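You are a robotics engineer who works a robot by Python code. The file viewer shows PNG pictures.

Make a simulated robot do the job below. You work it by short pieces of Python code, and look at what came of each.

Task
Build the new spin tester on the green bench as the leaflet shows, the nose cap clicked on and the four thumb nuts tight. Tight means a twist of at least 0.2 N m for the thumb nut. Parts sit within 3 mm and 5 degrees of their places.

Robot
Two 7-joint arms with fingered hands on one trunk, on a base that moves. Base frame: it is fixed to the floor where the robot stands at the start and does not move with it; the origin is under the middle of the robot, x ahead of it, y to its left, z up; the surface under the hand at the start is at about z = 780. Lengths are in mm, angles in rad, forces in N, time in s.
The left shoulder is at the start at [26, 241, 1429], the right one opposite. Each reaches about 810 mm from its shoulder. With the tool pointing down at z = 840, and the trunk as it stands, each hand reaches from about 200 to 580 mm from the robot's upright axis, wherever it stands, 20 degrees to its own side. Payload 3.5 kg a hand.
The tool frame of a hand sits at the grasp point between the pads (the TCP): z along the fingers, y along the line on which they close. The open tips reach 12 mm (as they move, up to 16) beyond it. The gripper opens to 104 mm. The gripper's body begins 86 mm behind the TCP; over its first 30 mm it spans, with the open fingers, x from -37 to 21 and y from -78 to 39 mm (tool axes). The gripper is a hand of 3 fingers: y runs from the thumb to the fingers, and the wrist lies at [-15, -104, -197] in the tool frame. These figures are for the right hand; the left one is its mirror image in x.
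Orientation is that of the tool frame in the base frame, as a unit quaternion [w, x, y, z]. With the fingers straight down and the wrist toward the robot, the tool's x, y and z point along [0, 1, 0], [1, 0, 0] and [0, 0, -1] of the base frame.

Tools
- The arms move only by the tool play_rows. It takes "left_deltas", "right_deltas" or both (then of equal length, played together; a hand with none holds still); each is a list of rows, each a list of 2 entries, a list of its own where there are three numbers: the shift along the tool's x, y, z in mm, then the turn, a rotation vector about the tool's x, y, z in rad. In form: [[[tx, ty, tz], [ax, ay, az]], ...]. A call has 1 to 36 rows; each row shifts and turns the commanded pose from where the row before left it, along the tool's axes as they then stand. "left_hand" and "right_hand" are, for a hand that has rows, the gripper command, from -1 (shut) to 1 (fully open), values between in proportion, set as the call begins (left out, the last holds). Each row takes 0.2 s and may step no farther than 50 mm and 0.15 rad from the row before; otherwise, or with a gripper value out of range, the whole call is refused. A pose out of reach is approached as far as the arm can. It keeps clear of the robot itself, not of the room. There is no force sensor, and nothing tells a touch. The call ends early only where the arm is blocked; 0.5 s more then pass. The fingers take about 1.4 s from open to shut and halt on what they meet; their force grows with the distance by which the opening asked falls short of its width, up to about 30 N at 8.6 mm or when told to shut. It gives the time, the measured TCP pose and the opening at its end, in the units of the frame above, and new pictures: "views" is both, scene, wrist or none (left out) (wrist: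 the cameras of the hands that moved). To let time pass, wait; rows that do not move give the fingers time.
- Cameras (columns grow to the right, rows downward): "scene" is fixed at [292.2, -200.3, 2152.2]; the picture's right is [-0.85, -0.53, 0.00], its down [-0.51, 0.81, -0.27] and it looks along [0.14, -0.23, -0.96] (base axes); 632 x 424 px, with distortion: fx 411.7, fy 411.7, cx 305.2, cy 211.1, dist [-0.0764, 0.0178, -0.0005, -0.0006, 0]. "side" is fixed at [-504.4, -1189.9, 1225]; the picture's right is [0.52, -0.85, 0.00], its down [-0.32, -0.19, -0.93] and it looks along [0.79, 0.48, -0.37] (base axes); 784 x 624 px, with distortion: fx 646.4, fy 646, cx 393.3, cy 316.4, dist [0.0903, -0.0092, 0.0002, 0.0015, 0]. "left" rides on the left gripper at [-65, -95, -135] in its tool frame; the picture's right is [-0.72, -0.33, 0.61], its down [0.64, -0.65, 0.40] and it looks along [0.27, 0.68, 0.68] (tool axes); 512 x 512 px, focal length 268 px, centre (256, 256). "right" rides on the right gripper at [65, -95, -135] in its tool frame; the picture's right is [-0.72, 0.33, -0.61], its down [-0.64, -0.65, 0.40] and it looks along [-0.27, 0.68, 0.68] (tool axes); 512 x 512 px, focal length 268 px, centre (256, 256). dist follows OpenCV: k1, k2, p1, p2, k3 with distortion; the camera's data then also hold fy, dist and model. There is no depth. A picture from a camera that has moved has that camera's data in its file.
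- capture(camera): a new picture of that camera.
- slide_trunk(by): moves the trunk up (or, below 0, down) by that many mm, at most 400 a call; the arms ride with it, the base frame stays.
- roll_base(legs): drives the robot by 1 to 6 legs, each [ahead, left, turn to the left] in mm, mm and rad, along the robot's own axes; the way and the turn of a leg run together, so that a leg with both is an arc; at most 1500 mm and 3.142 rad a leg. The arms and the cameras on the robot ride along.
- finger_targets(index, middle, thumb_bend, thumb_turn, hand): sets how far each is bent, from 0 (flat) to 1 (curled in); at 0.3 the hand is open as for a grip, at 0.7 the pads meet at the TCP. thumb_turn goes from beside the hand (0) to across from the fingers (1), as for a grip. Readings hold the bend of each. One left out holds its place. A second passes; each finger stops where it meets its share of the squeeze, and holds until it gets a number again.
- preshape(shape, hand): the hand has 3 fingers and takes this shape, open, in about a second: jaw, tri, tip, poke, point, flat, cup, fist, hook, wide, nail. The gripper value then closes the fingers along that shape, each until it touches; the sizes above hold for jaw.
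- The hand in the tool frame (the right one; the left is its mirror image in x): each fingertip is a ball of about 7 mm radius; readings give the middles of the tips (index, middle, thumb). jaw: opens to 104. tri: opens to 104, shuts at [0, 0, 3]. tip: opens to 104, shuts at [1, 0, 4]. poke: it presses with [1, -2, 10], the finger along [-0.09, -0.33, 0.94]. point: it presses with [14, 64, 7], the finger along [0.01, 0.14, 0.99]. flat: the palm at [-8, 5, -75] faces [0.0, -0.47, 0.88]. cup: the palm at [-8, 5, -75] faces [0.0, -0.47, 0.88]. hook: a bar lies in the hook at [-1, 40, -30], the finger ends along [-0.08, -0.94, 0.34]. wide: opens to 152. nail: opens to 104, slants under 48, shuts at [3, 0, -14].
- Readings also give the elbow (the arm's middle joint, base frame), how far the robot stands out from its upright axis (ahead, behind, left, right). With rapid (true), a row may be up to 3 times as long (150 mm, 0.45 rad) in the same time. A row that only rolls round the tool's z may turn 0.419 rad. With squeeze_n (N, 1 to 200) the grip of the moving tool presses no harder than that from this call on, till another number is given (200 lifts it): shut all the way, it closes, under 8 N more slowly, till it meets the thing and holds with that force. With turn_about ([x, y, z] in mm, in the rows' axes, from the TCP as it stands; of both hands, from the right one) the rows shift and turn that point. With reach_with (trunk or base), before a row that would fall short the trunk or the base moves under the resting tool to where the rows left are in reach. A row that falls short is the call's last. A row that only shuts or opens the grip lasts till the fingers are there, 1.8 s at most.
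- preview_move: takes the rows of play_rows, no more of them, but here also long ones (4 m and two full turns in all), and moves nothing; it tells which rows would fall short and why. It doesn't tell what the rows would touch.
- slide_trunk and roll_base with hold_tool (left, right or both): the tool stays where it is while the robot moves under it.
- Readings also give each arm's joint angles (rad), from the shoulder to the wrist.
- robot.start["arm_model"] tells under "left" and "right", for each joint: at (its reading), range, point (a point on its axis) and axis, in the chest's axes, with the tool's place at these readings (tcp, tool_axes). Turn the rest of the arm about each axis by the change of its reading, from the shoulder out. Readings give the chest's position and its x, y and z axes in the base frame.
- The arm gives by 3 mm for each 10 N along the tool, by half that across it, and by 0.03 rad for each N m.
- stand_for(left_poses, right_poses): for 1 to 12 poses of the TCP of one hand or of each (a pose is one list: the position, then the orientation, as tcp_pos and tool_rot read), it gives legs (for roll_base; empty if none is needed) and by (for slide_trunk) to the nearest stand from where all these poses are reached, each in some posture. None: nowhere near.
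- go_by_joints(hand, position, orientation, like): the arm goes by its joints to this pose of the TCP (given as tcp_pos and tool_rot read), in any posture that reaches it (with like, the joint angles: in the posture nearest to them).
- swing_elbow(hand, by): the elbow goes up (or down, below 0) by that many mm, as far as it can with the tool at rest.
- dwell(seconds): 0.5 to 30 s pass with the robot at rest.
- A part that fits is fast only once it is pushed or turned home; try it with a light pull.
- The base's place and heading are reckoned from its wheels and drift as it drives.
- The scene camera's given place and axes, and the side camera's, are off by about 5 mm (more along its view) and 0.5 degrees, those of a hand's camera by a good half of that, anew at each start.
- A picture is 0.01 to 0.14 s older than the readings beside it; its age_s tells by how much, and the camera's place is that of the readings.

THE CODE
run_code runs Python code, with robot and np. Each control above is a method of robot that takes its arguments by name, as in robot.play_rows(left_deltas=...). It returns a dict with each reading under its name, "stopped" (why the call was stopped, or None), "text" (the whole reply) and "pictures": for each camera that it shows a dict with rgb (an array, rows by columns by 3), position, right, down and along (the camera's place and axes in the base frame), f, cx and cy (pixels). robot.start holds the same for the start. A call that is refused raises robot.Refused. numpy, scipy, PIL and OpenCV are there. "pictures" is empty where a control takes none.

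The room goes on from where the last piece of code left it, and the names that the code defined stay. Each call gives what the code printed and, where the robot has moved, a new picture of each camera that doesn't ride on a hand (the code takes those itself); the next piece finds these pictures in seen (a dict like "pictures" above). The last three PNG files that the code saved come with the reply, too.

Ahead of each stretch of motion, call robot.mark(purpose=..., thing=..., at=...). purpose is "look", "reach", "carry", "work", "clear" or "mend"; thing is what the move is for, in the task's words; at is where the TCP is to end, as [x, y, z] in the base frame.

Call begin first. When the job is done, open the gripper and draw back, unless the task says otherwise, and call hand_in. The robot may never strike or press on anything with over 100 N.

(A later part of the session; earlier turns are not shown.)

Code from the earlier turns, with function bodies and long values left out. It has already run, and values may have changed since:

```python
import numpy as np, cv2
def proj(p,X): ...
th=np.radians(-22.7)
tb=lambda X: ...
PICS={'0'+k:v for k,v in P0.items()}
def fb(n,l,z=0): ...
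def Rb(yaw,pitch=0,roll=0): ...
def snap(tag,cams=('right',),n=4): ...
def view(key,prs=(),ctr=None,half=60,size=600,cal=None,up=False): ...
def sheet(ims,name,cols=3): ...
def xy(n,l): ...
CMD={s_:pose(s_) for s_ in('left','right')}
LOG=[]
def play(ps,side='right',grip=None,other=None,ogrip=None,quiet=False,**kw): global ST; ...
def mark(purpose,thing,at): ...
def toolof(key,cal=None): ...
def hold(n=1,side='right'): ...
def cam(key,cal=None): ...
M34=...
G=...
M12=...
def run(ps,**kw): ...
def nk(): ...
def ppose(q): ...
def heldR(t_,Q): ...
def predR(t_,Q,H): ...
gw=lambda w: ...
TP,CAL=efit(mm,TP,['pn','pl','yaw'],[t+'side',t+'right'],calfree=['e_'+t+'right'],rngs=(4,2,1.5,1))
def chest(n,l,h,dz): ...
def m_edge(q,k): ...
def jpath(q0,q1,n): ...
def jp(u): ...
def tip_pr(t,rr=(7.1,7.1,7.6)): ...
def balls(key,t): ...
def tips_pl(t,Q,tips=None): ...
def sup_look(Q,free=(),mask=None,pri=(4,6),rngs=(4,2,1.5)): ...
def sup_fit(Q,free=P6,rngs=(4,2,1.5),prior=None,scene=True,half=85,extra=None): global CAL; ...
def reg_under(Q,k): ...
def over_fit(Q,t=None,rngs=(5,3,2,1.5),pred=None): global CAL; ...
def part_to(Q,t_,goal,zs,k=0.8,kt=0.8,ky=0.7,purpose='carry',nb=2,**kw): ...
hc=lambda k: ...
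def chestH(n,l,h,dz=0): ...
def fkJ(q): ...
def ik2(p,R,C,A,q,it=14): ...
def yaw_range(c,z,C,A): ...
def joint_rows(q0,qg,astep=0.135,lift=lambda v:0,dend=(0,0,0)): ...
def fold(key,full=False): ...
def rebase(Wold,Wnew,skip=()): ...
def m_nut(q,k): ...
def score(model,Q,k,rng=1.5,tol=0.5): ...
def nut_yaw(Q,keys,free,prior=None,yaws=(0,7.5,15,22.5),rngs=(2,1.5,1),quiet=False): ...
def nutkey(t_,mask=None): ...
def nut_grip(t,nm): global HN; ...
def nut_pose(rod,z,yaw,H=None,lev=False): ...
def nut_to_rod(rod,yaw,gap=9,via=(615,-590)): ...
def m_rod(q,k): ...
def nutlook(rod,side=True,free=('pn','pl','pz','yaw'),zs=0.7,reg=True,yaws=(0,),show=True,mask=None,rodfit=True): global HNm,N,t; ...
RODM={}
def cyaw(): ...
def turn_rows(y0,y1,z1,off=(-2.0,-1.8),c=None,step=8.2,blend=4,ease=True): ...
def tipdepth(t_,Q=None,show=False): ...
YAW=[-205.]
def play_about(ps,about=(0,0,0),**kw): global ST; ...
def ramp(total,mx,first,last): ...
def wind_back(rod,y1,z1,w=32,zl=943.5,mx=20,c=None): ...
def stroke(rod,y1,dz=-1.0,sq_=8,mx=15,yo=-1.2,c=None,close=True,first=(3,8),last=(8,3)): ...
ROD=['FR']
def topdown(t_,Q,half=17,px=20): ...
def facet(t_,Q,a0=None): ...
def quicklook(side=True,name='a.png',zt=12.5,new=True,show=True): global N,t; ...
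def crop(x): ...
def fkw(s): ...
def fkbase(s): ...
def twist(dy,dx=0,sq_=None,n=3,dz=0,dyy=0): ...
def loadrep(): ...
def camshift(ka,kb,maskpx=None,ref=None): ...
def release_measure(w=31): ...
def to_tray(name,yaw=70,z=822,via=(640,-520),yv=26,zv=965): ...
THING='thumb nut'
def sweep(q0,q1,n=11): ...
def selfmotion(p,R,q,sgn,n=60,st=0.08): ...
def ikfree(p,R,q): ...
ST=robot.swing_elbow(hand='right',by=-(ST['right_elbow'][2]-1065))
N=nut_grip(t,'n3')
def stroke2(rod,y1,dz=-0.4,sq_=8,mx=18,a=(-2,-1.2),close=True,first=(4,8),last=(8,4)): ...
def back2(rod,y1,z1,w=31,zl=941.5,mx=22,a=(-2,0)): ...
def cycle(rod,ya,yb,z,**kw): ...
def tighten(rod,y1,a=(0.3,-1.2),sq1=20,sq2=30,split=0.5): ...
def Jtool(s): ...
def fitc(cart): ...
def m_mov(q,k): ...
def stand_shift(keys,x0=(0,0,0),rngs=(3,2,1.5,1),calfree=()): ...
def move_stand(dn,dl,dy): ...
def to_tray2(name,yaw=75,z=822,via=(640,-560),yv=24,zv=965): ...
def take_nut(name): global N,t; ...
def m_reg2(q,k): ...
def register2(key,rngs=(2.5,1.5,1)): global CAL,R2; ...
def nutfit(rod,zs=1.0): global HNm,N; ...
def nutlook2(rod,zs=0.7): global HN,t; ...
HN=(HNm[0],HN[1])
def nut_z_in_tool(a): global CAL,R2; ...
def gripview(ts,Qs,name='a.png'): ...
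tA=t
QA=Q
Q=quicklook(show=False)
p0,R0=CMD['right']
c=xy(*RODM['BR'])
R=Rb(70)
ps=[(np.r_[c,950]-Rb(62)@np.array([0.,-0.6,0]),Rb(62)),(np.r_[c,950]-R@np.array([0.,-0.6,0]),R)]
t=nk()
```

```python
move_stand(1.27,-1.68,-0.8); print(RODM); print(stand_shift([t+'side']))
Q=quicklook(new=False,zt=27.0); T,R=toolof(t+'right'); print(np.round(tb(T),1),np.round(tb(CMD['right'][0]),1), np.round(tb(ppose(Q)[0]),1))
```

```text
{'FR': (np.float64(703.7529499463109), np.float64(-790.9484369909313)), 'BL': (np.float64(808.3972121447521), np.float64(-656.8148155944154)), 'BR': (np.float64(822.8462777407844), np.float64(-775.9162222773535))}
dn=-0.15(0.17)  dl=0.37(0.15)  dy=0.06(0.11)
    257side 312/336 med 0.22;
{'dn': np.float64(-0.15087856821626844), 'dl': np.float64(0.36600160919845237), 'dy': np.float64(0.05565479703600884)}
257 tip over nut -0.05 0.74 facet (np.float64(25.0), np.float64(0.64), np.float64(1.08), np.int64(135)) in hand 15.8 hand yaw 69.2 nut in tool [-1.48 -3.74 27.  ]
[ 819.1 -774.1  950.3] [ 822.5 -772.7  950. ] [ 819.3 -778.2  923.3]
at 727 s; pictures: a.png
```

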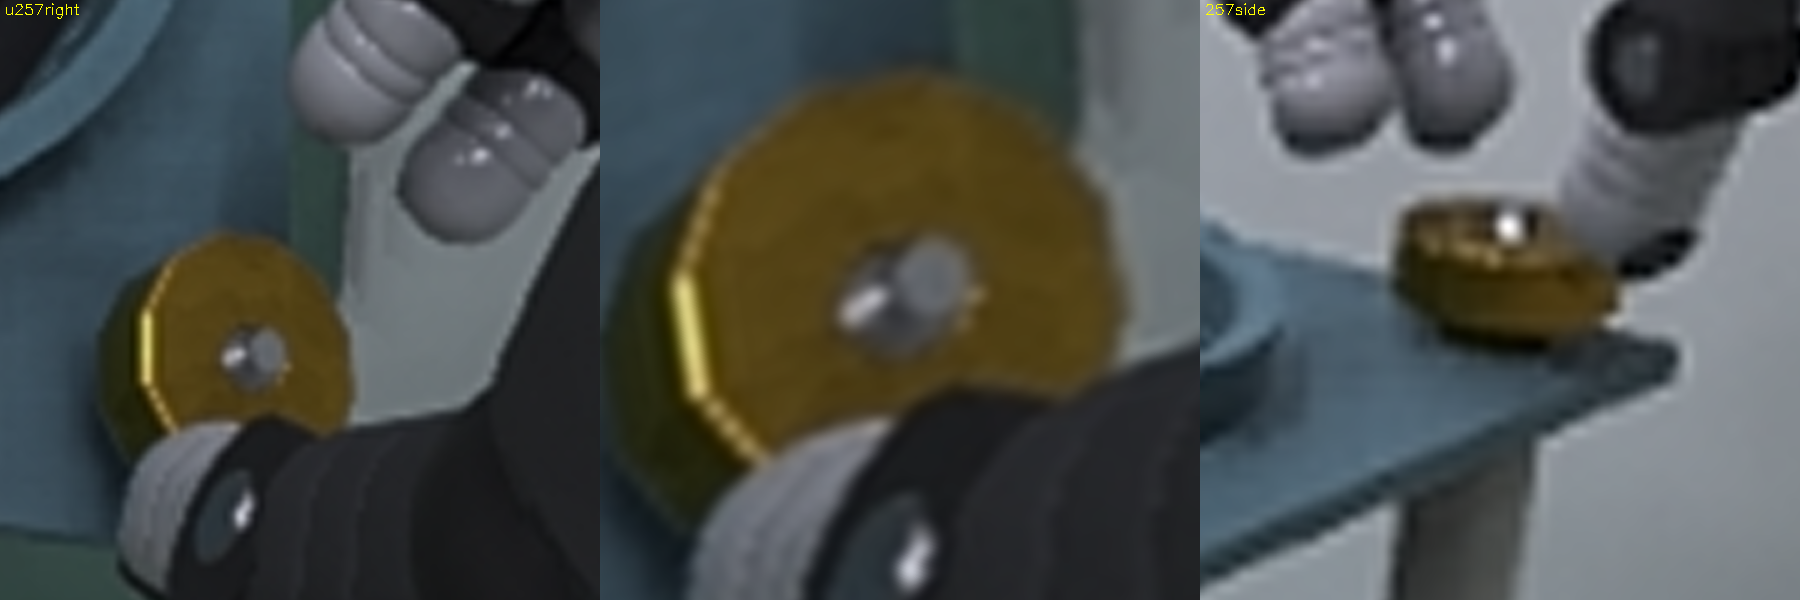

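```python
p0,R0=CMD['right']; d=R0@np.array([-3.0,-2.2,0])
ps=[(p0+d*0.8+[0,0,-3],R0),(p0+d+[0,0,-10],R0),(p0+d+[0,0,-15],R0)]
mark('reach',THING,ps[-1][0]); run(ps,quiet=True); loadrep(); Q=quicklook(); print(np.round(tb(toolof(t+'right')[0]),1))
```

```text
728.1 fk-cmd (tool) [-0.4 -3.9  6. ] [-2. -4. 19.] tcp-cmd [-0.3 -4.1  5.6] [-1. -4. 22.] [[6.2, 23.2, 3.7], [-11.0, 22.8, 4.6], [0.6, -25.6, 3.4]] [0.58, 0.58, 0.58, 1.0]
258 tip over nut -1.75 0.97 facet (np.float64(24.5), np.float64(0.73), np.float64(1.21), np.int64(172)) in hand 15.4 hand yaw 69.1 nut in tool [ 0.73 -0.15 12.49]
[ 821.7 -778.   933.1]
at 728 s; pictures: scene, side, a.png
```

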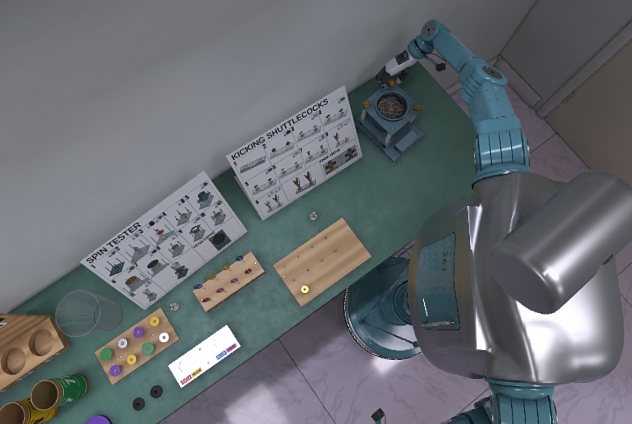

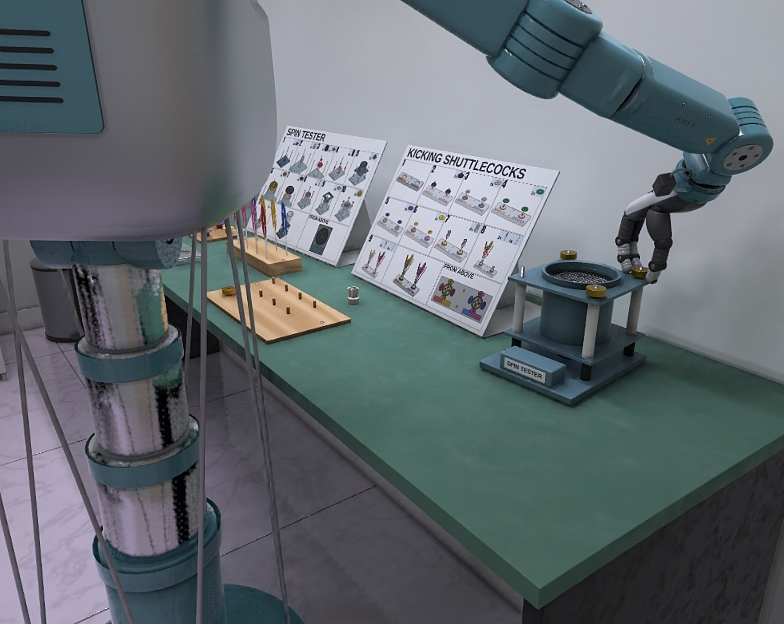

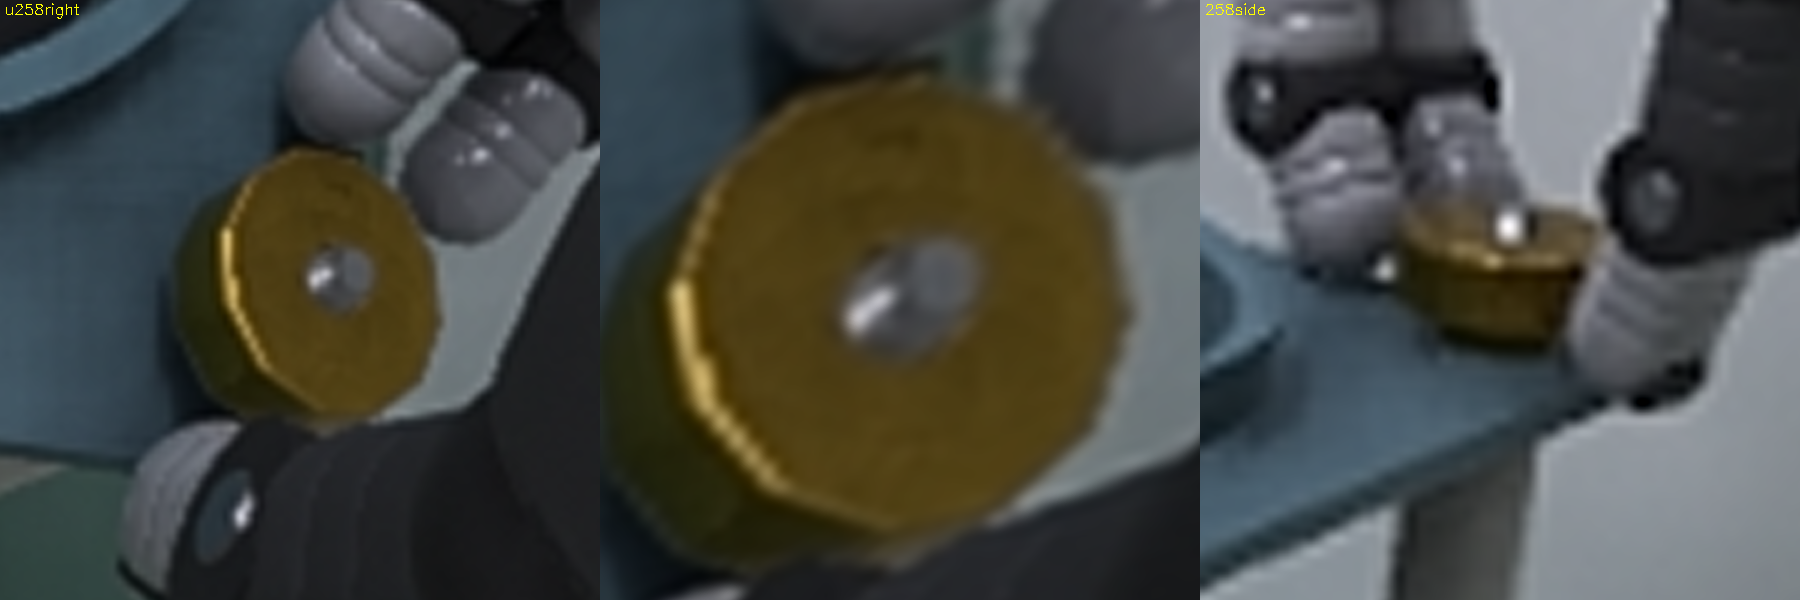

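```python
mark('work',THING,CMD['right'][0]); play(hold(1),grip=-1,squeeze_n=16,quiet=True); loadrep()
tA=t; QA=Q
f=np.array(ST['right_fingertips']); gap=f[:2,1].mean()-f[2,1]; print('gap',gap)
Q=quicklook(show=True)
```

```text
729.5 fk-cmd (tool) [-0.9 -3.9  5.5] [-4. -5. 21.] tcp-cmd [-0.  -4.1  4.1] [-5. -7. 22.] [[7.2, 12.0, 5.0], [-11.5, 6.8, 4.7], [-1.4, -20.2, 2.6]] [0.65, 0.7, 0.62, 1.0]
gap 29.6
259 tip over nut -1.85 1.82 facet (np.float64(26.0), np.float64(0.86), np.float64(0.96), np.int64(142)) in hand 16.8 hand yaw 69.2 nut in tool [ 1.78 -1.59 12.48]
at 730 s; pictures: scene, side, a.png
```

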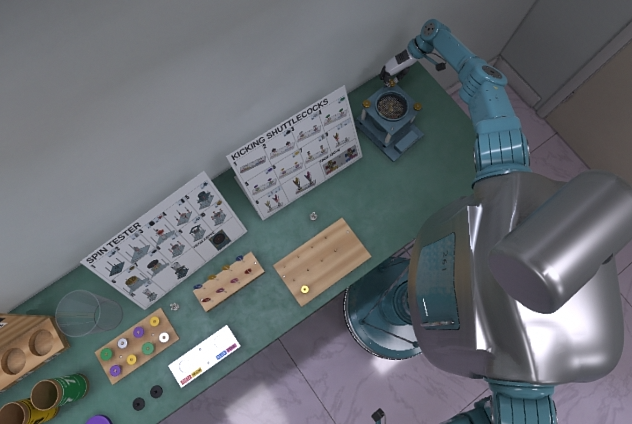

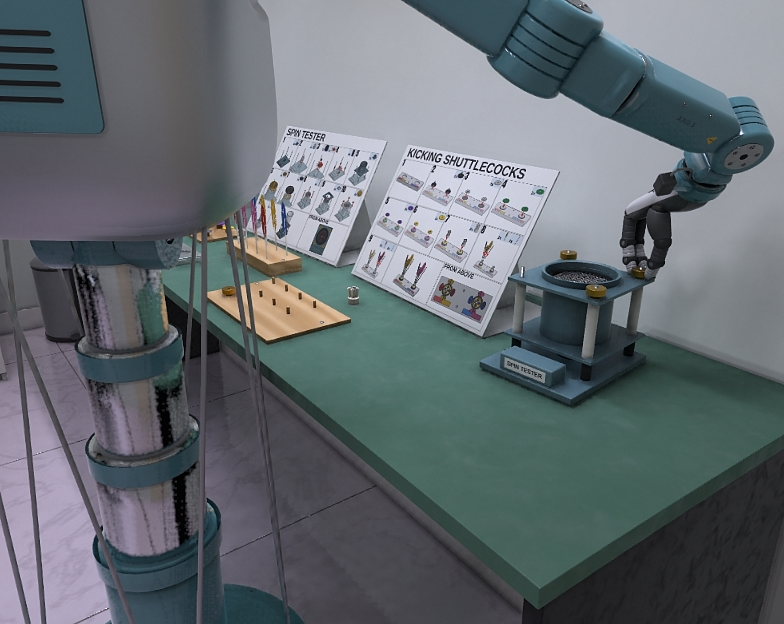

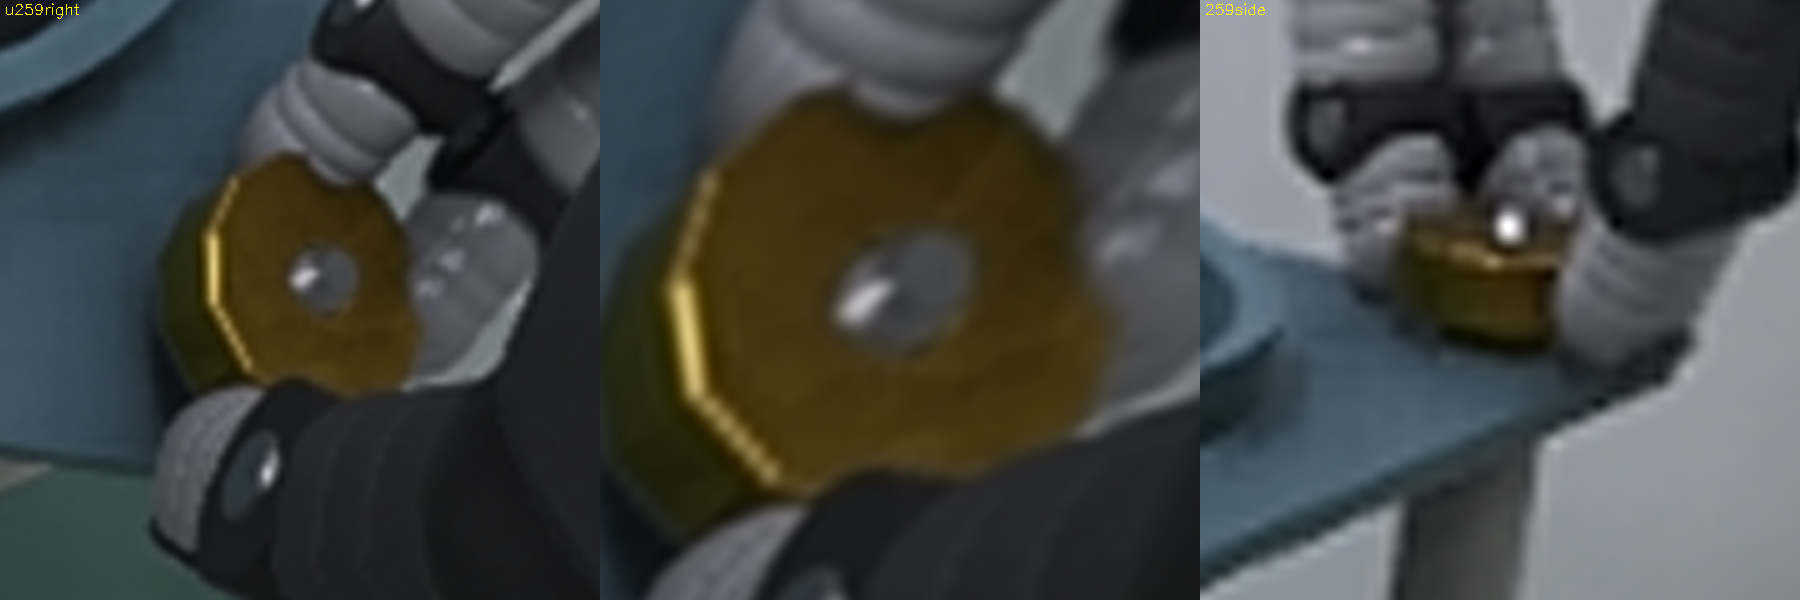

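```python
tA=t; QA=Q
twist(-18,dx=0,sq_=20,n=3)
Q=quicklook(show=False); gripview([tA,t],[QA,Q]); print(stand_shift([t+'side']))
```

```text
731.1 fk-cmd (tool) [-2.4 -3.3  5.4] [ 2. -2. 13.] tcp-cmd [-3.2 -3.5  4.8] [-1. -2. 13.] [[5.7, 10.4, 3.9], [-11.7, 2.4, 2.2], [-9.0, -12.2, 1.8]] [0.68, 0.72, 0.65, 1.0]
260 tip over nut -2.15 2.96 facet (np.float64(0.5), np.float64(1.09), np.float64(1.24), np.int64(81)) in hand 9.0 hand yaw 51.5 nut in tool [ 0.39 -2.96 12.5 ]
dn=-0.17(0.17)  dl=0.17(0.14)  dy=-0.08(0.11)
    260side 308/336 med 0.21;
{'dn': np.float64(-0.16815654533108593), 'dl': np.float64(0.16598409339209774), 'dy': np.float64(-0.07760616877075965)}
at 731 s; pictures: scene, side, a.png
```

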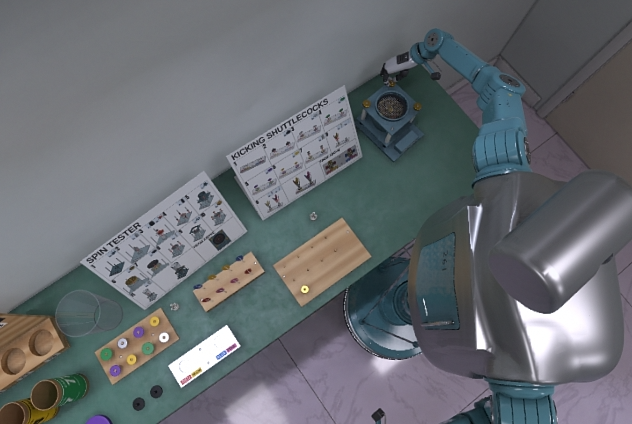

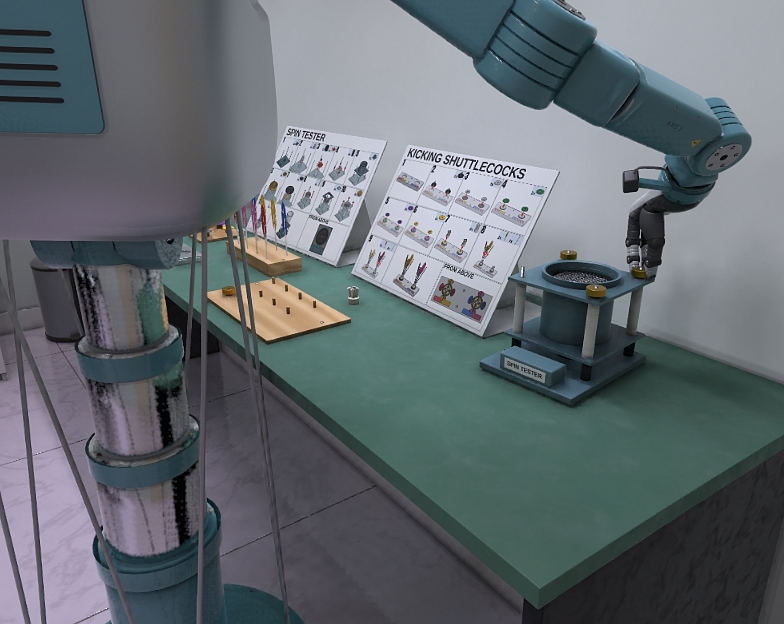

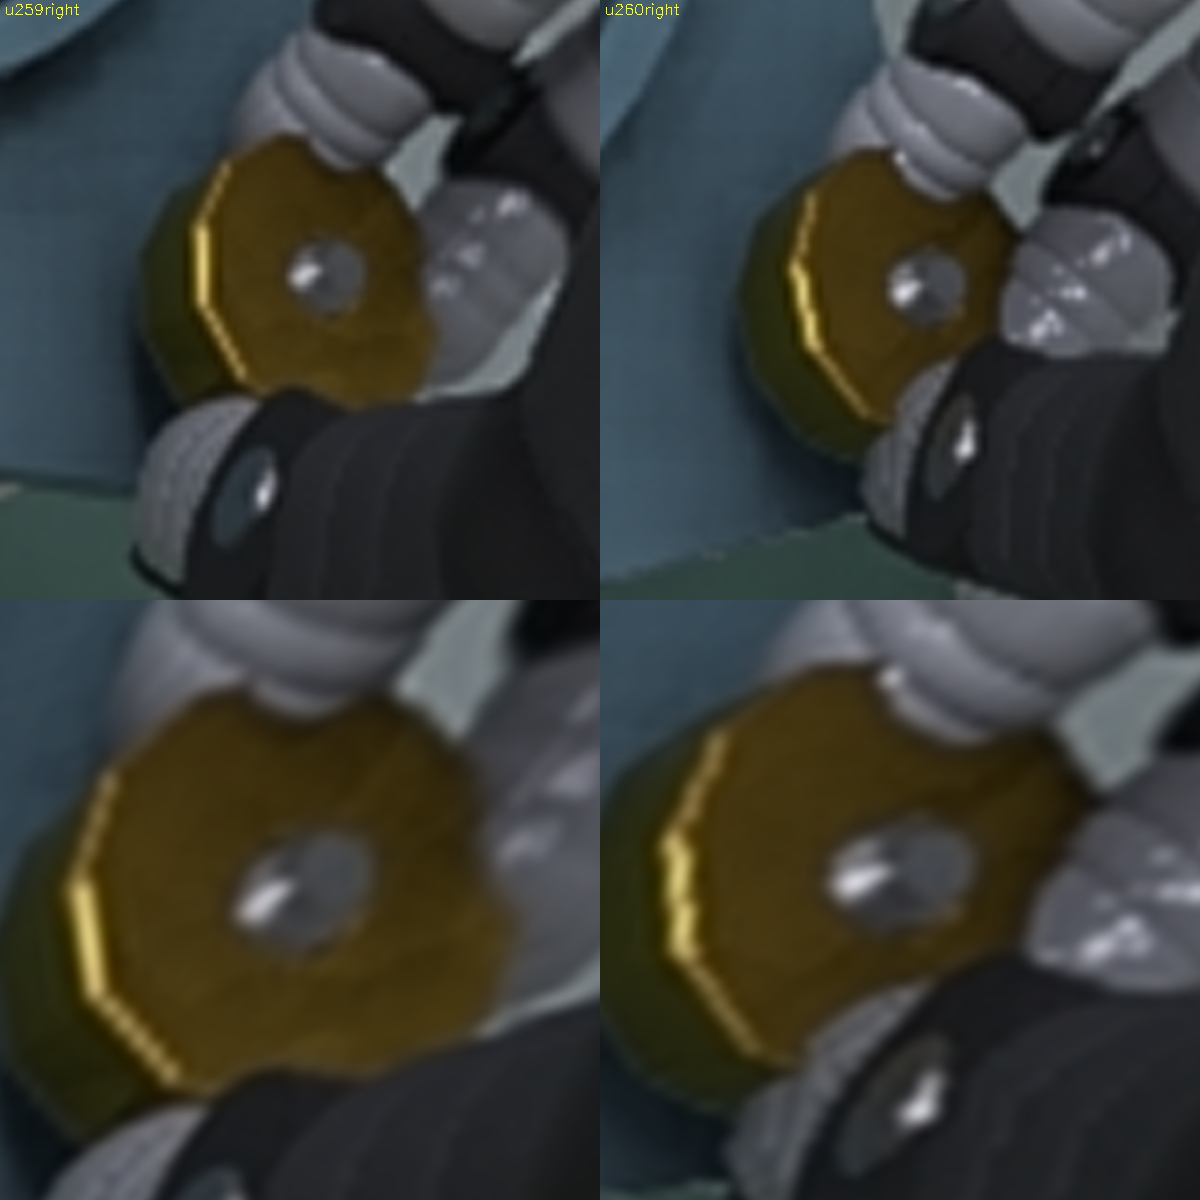

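```python
x=release_measure(); print(np.round(x,2))
```

```text
732.9 fk-cmd (tool) [-1.  -3.   5.6] [-2. -0. 22.] tcp-cmd [-1.  -3.3  5.3] [-1. -2. 23.] [[6.2, 23.3, 4.2], [-11.1, 21.8, 3.9], [6.6, -35.9, 2.6]] [0.58, 0.58, 0.49, 0.97]
dq [-3. -7.  4.  9. -1.  6.  9.]
261 tip over nut -2.35 1.48 facet (np.float64(28.0), np.float64(0.17), np.float64(0.48), np.int64(34)) in hand 7.0 hand yaw 51.0 nut in tool [-3.75 -1.88 12.5 ]
shift (tool) [ 2.63  3.46 -1.13] turn mrad [ -3.94 -10.42  -1.87] sd [0.02 0.04 0.1  0.31 0.5  0.22] n 339 249 325 med 0.4966724539776095
twist held about -0.009 N m; side force [-17.55 -23.04]
[  2.63   3.46  -1.13  -3.94 -10.42  -1.87]
at 733 s; pictures: scene, side, a.png
```

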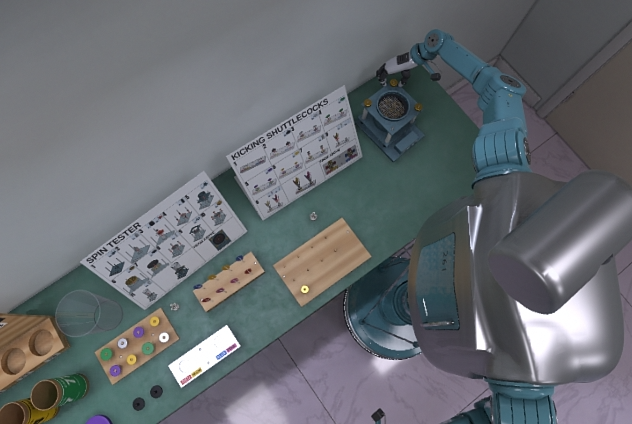

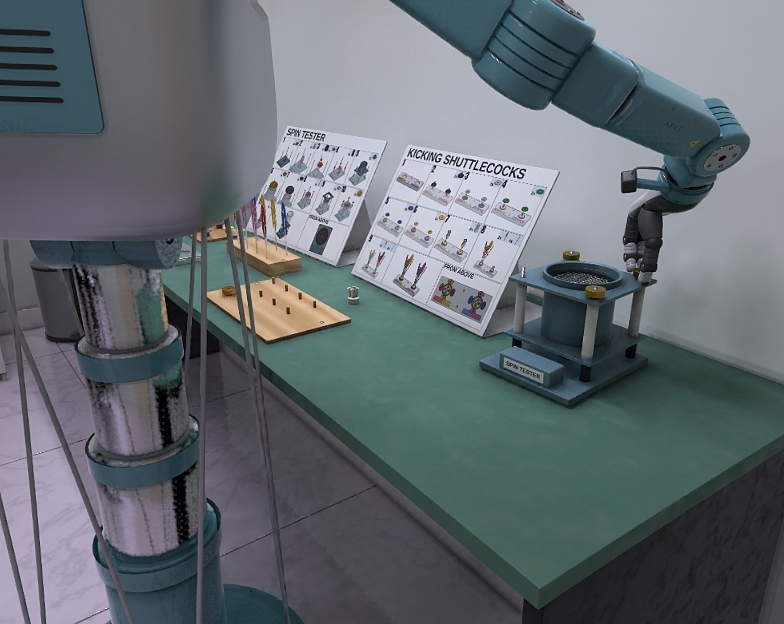

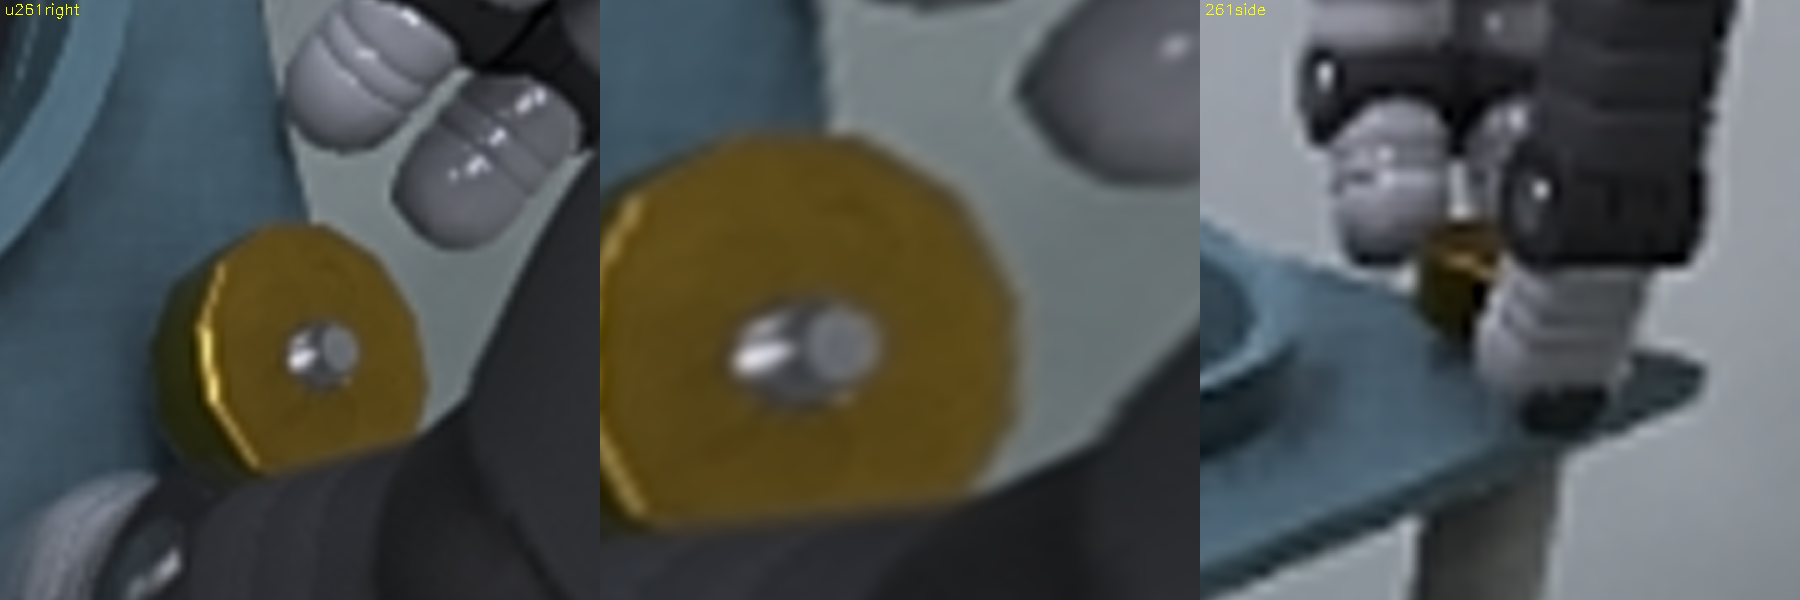

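```python
print(stand_shift([t+'side'],rngs=(6,4,3,2,1.5,1)))
c=(615,290)
sheet([view('260side',(),ctr=c,half=50,size=900),view('261side',(),ctr=c,half=50,size=900),view('260Lright',(),ctr=(230,320),half=110,size=900),view('261right',(),ctr=(230,320),half=110,size=900)],'a.png',2)
sheet([view('260side',(),ctr=(565,330),half=95,size=900),view('261side',(),ctr=(565,330),half=95,size=900)],'b.png',2)
```

```text
dn=-1.72(0.17)  dl=-3.09(0.14)  dy=-1.89(0.11)
    261side 315/336 med 0.22;
{'dn': np.float64(-1.7170207970689668), 'dl': np.float64(-3.0922791084008283), 'dy': np.float64(-1.8859138256110768)}
at 733 s; pictures: a.png, b.png
```

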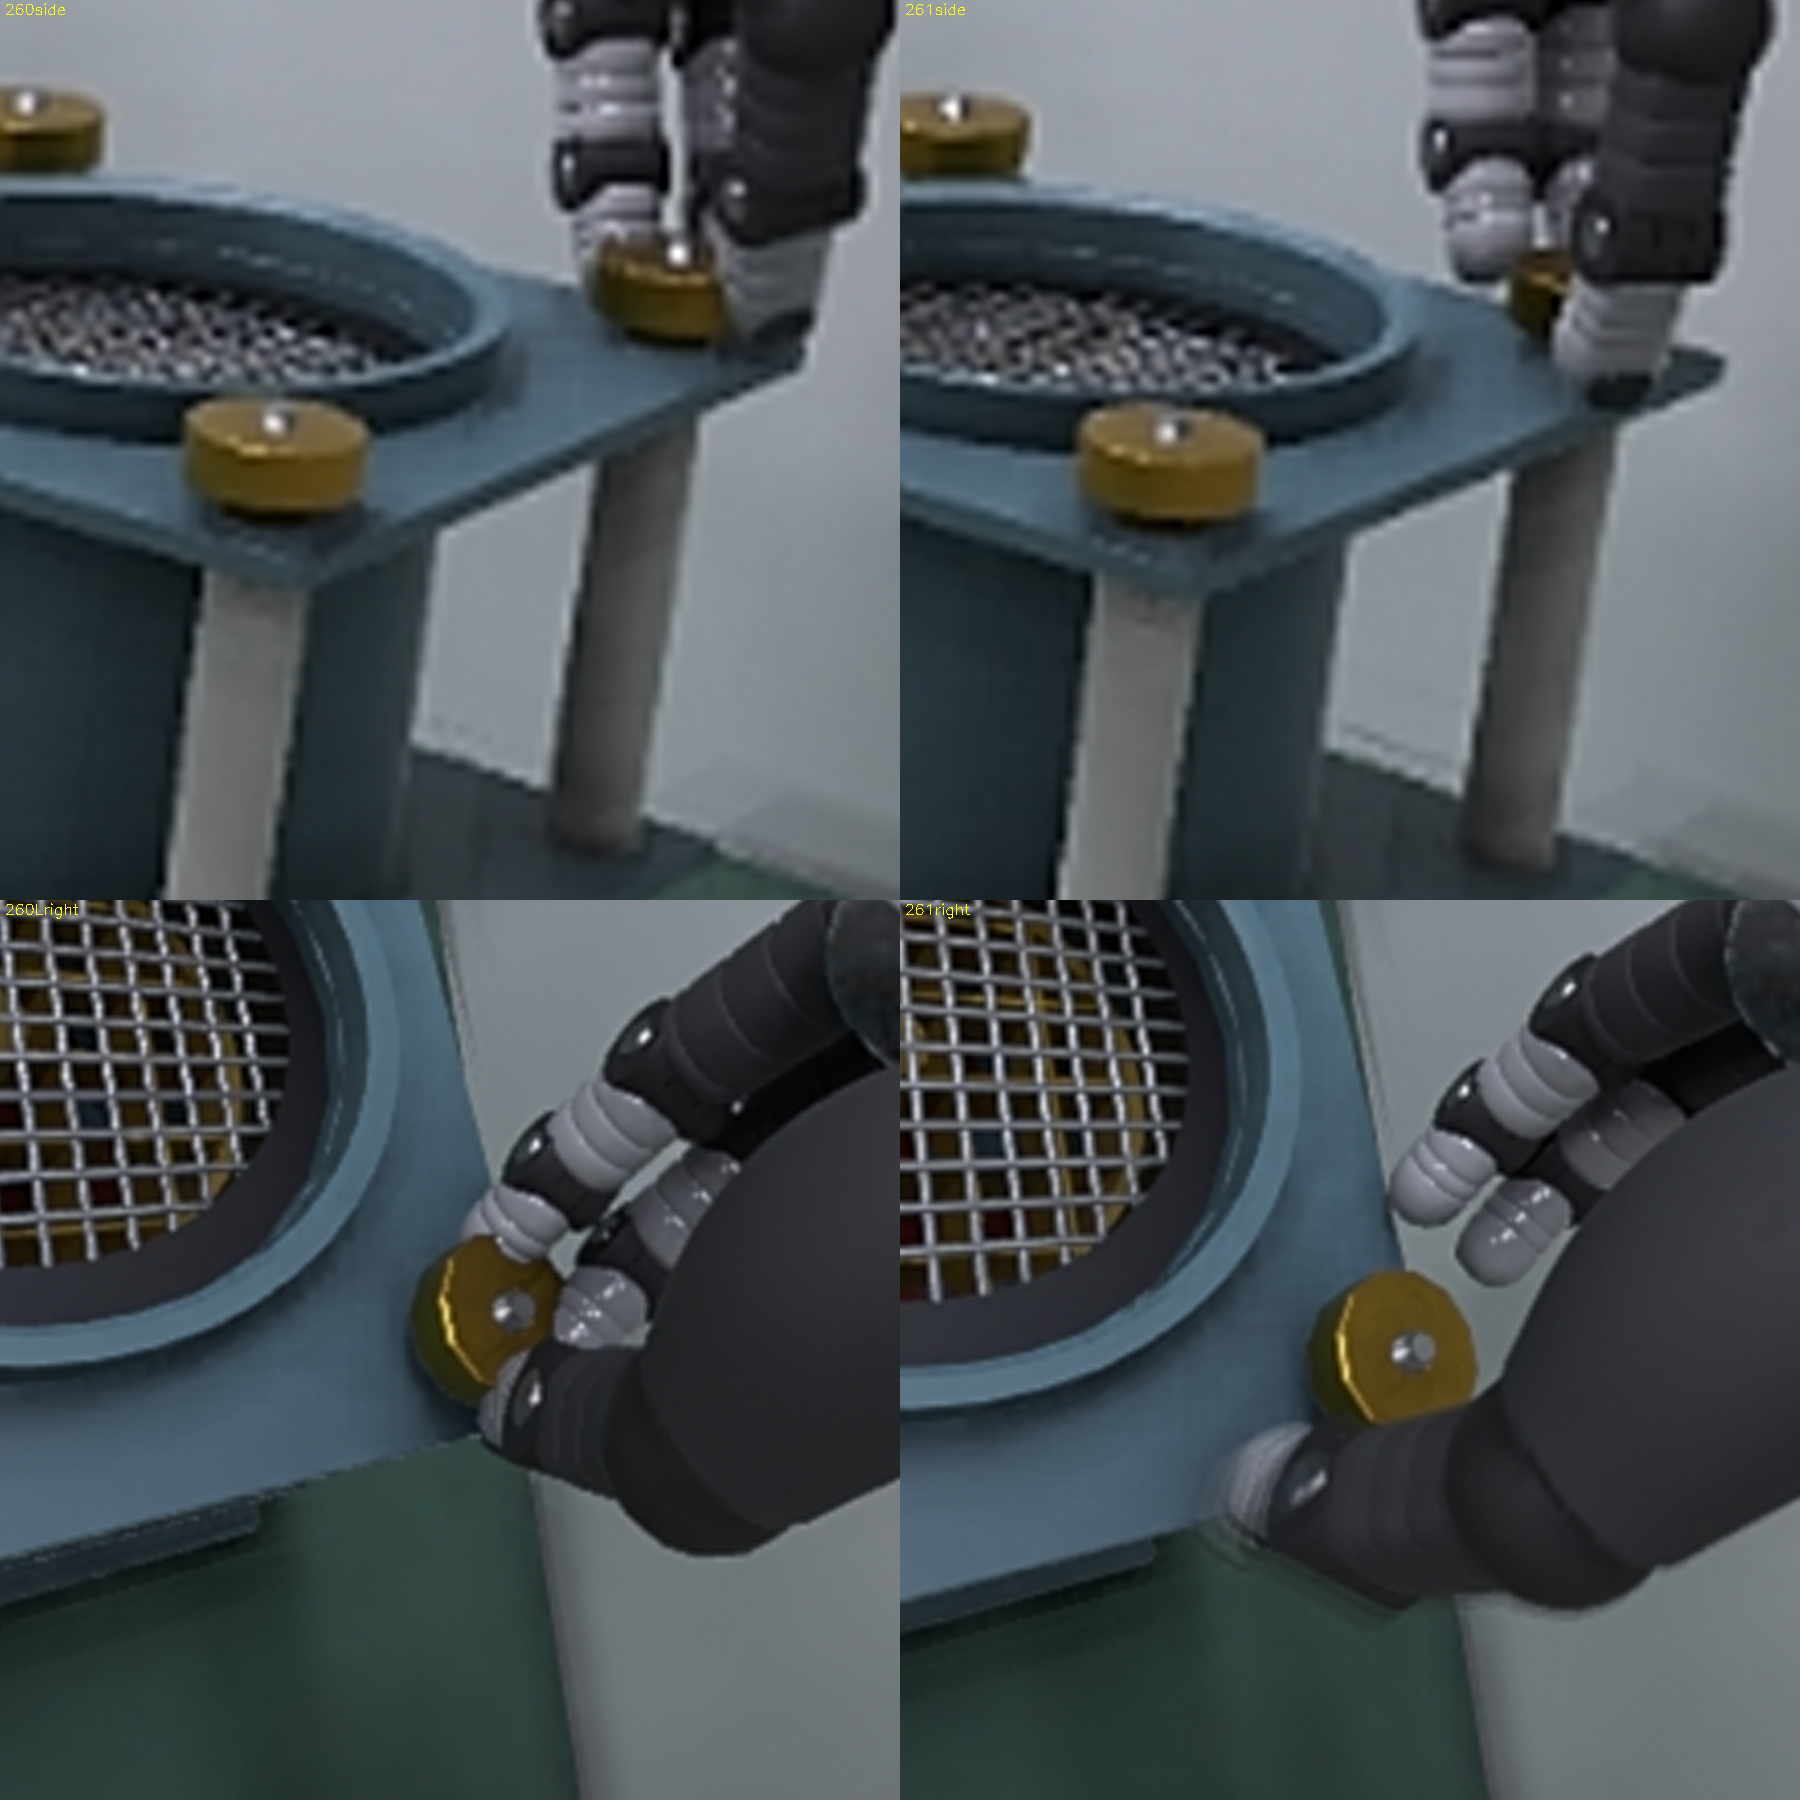

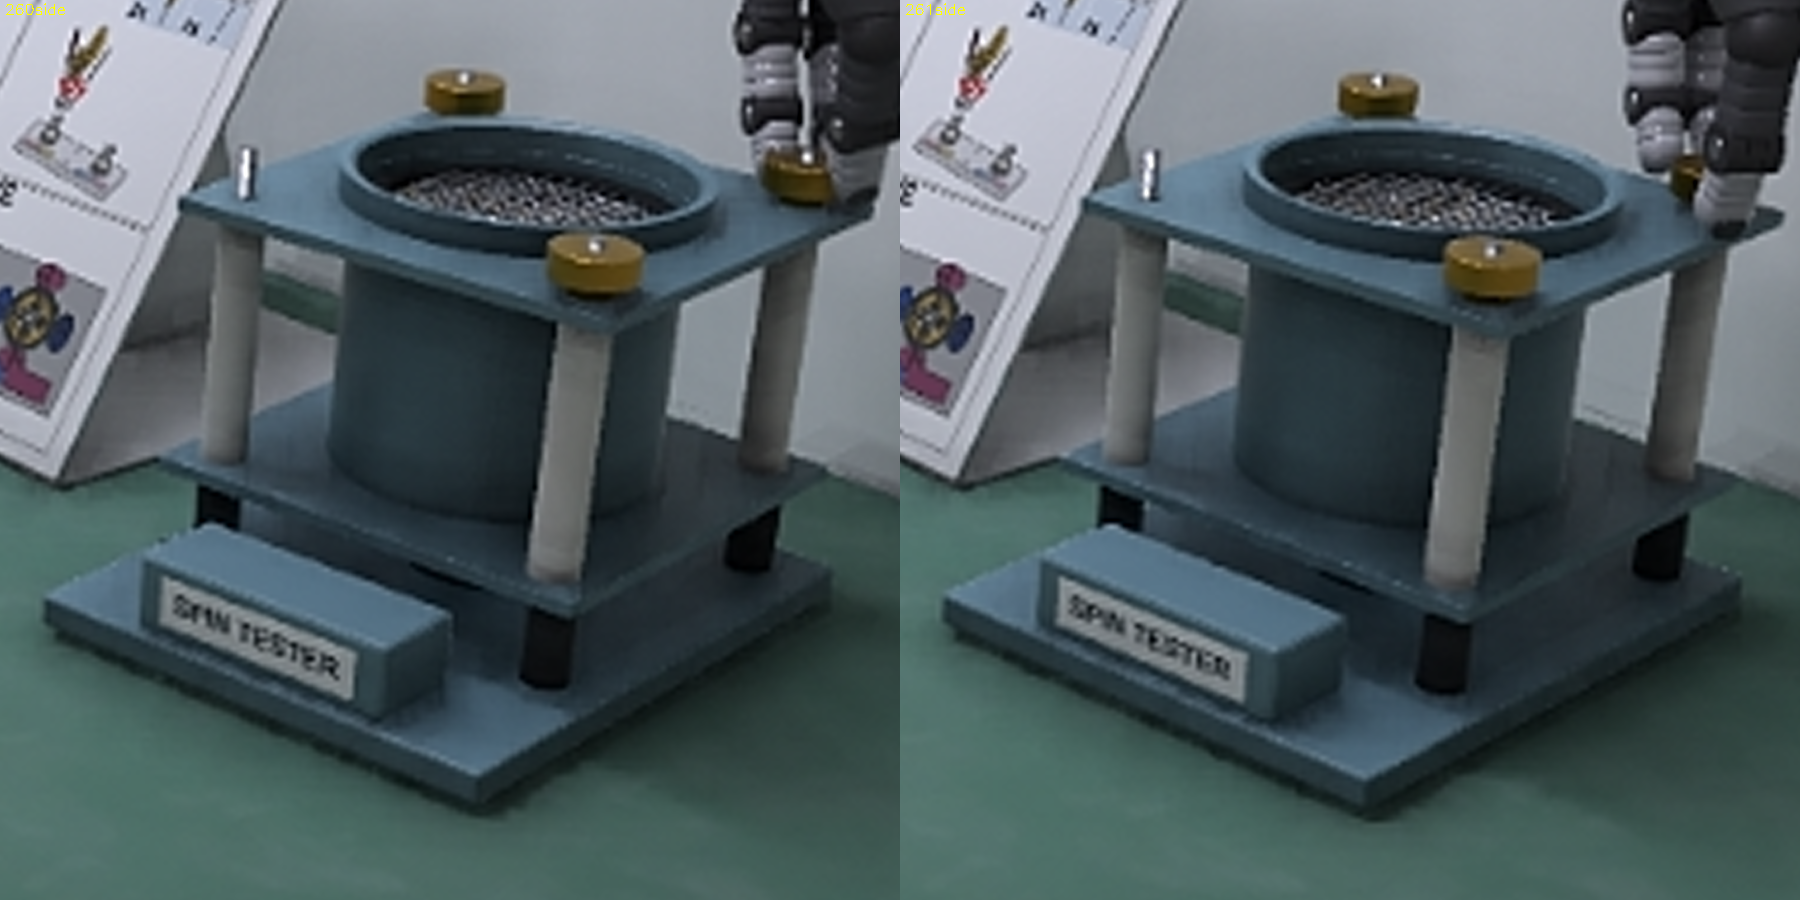

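```python
t=nk(); snap(t,('right','side'),8); PICS[t+'right']['mask']=M34|M12
s=stand_shift([t+'side'],x0=(-1.7,-3.1,-1.9)); 
move_stand(s['dn']+0.15,s['dl']-0.37,s['dy']-0.05); print(RODM, G['sn'],G['sl'],G['syaw'])
CAL.setdefault('e_'+t+'right',np.zeros(6))
Q=predR(t,N,(np.array([0.5,-7,12.5]),HN[1])); h,d,Q=tipdepth(t,Q); f=facet(t,Q); print(h,d,f,heldR(t,Q)[0])
sheet([view('u'+t+'right',(),ctr=(242,312),half=45,size=600),cv2.resize(topdown(t,Q),(600,600)),view(t+'side',(),ctr=tuple(proj(cam(t+'side'),fb(*RODM[ROD[0]],926))[0]),half=25,size=600)],'a.png',3)
r=robot.capture(camera='right'); print({k:r[k] for k in r if k.startswith('right_') or k=='clock'})
```

```text
dn=-1.71(0.17)  dl=-3.09(0.14)  dy=-1.89(0.11)
    262side 315/336 med 0.22;
{'FR': (np.float64(699.9382962306444), np.float64(-792.5966176766854)), 'BL': (np.float64(809.0679150260518), np.float64(-662.0861724948187)), 'BR': (np.float64(819.4726278598995), np.float64(-781.6088168819733))} 754.5942199841617 -727.0788701436784 4.908467466784005
-1.0 0.57 (np.float64(14.5), np.float64(0.67), np.float64(0.88), np.int64(126)) [-1.02 -7.64 12.5 ]
{}
at 733 s; pictures: a.png
```

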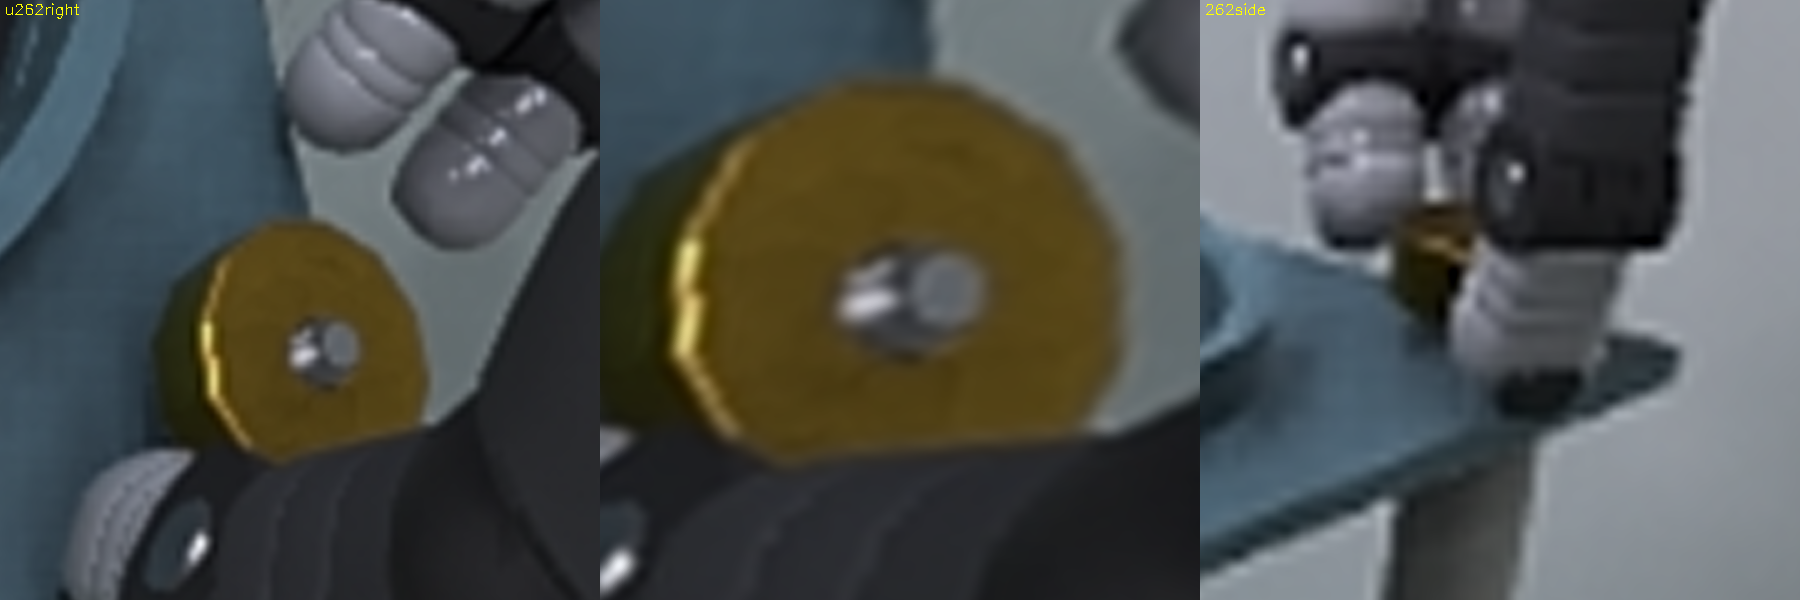

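```python
p0,R0=CMD['right']; d=R0@np.array([-0.6,-7.0,0])
ps=[(p0+d*0.6+[0,0,1],R0),(p0+d+[0,0,2.0],R0)]
mark('mend',THING,ps[-1][0]); run(ps,quiet=True); loadrep(); Q=quicklook(zt=13.8); print(np.round(tb(toolof(t+'right')[0]),1)); print(stand_shift([t+'side']))
```

```text
733.9 fk-cmd (tool) [-1.6 -3.9  6.7] [-1. -1. 21.] tcp-cmd [-1.2 -4.5  6.9] [ 0.  0. 23.] [[5.3, 21.9, 3.5], [-10.7, 23.3, 4.5], [-0.5, -24.2, 2.6]] [0.59, 0.58, 0.58, 1.0]
263 tip over nut -2.2 0.32 facet (np.float64(15.5), np.float64(1.02), np.float64(1.49), np.int64(168)) in hand 24.5 hand yaw 51.0 nut in tool [ 0.08  0.21 13.8 ]
[ 816.7 -782.5  935.2]
dn=-0.05(0.17)  dl=0.54(0.14)  dy=0.10(0.11)
    263side 315/336 med 0.21;
{'dn': np.float64(-0.0501442052636335), 'dl': np.float64(0.5358266529681781), 'dy': np.float64(0.10419629508153738)}
at 734 s; pictures: scene, side, a.png
```

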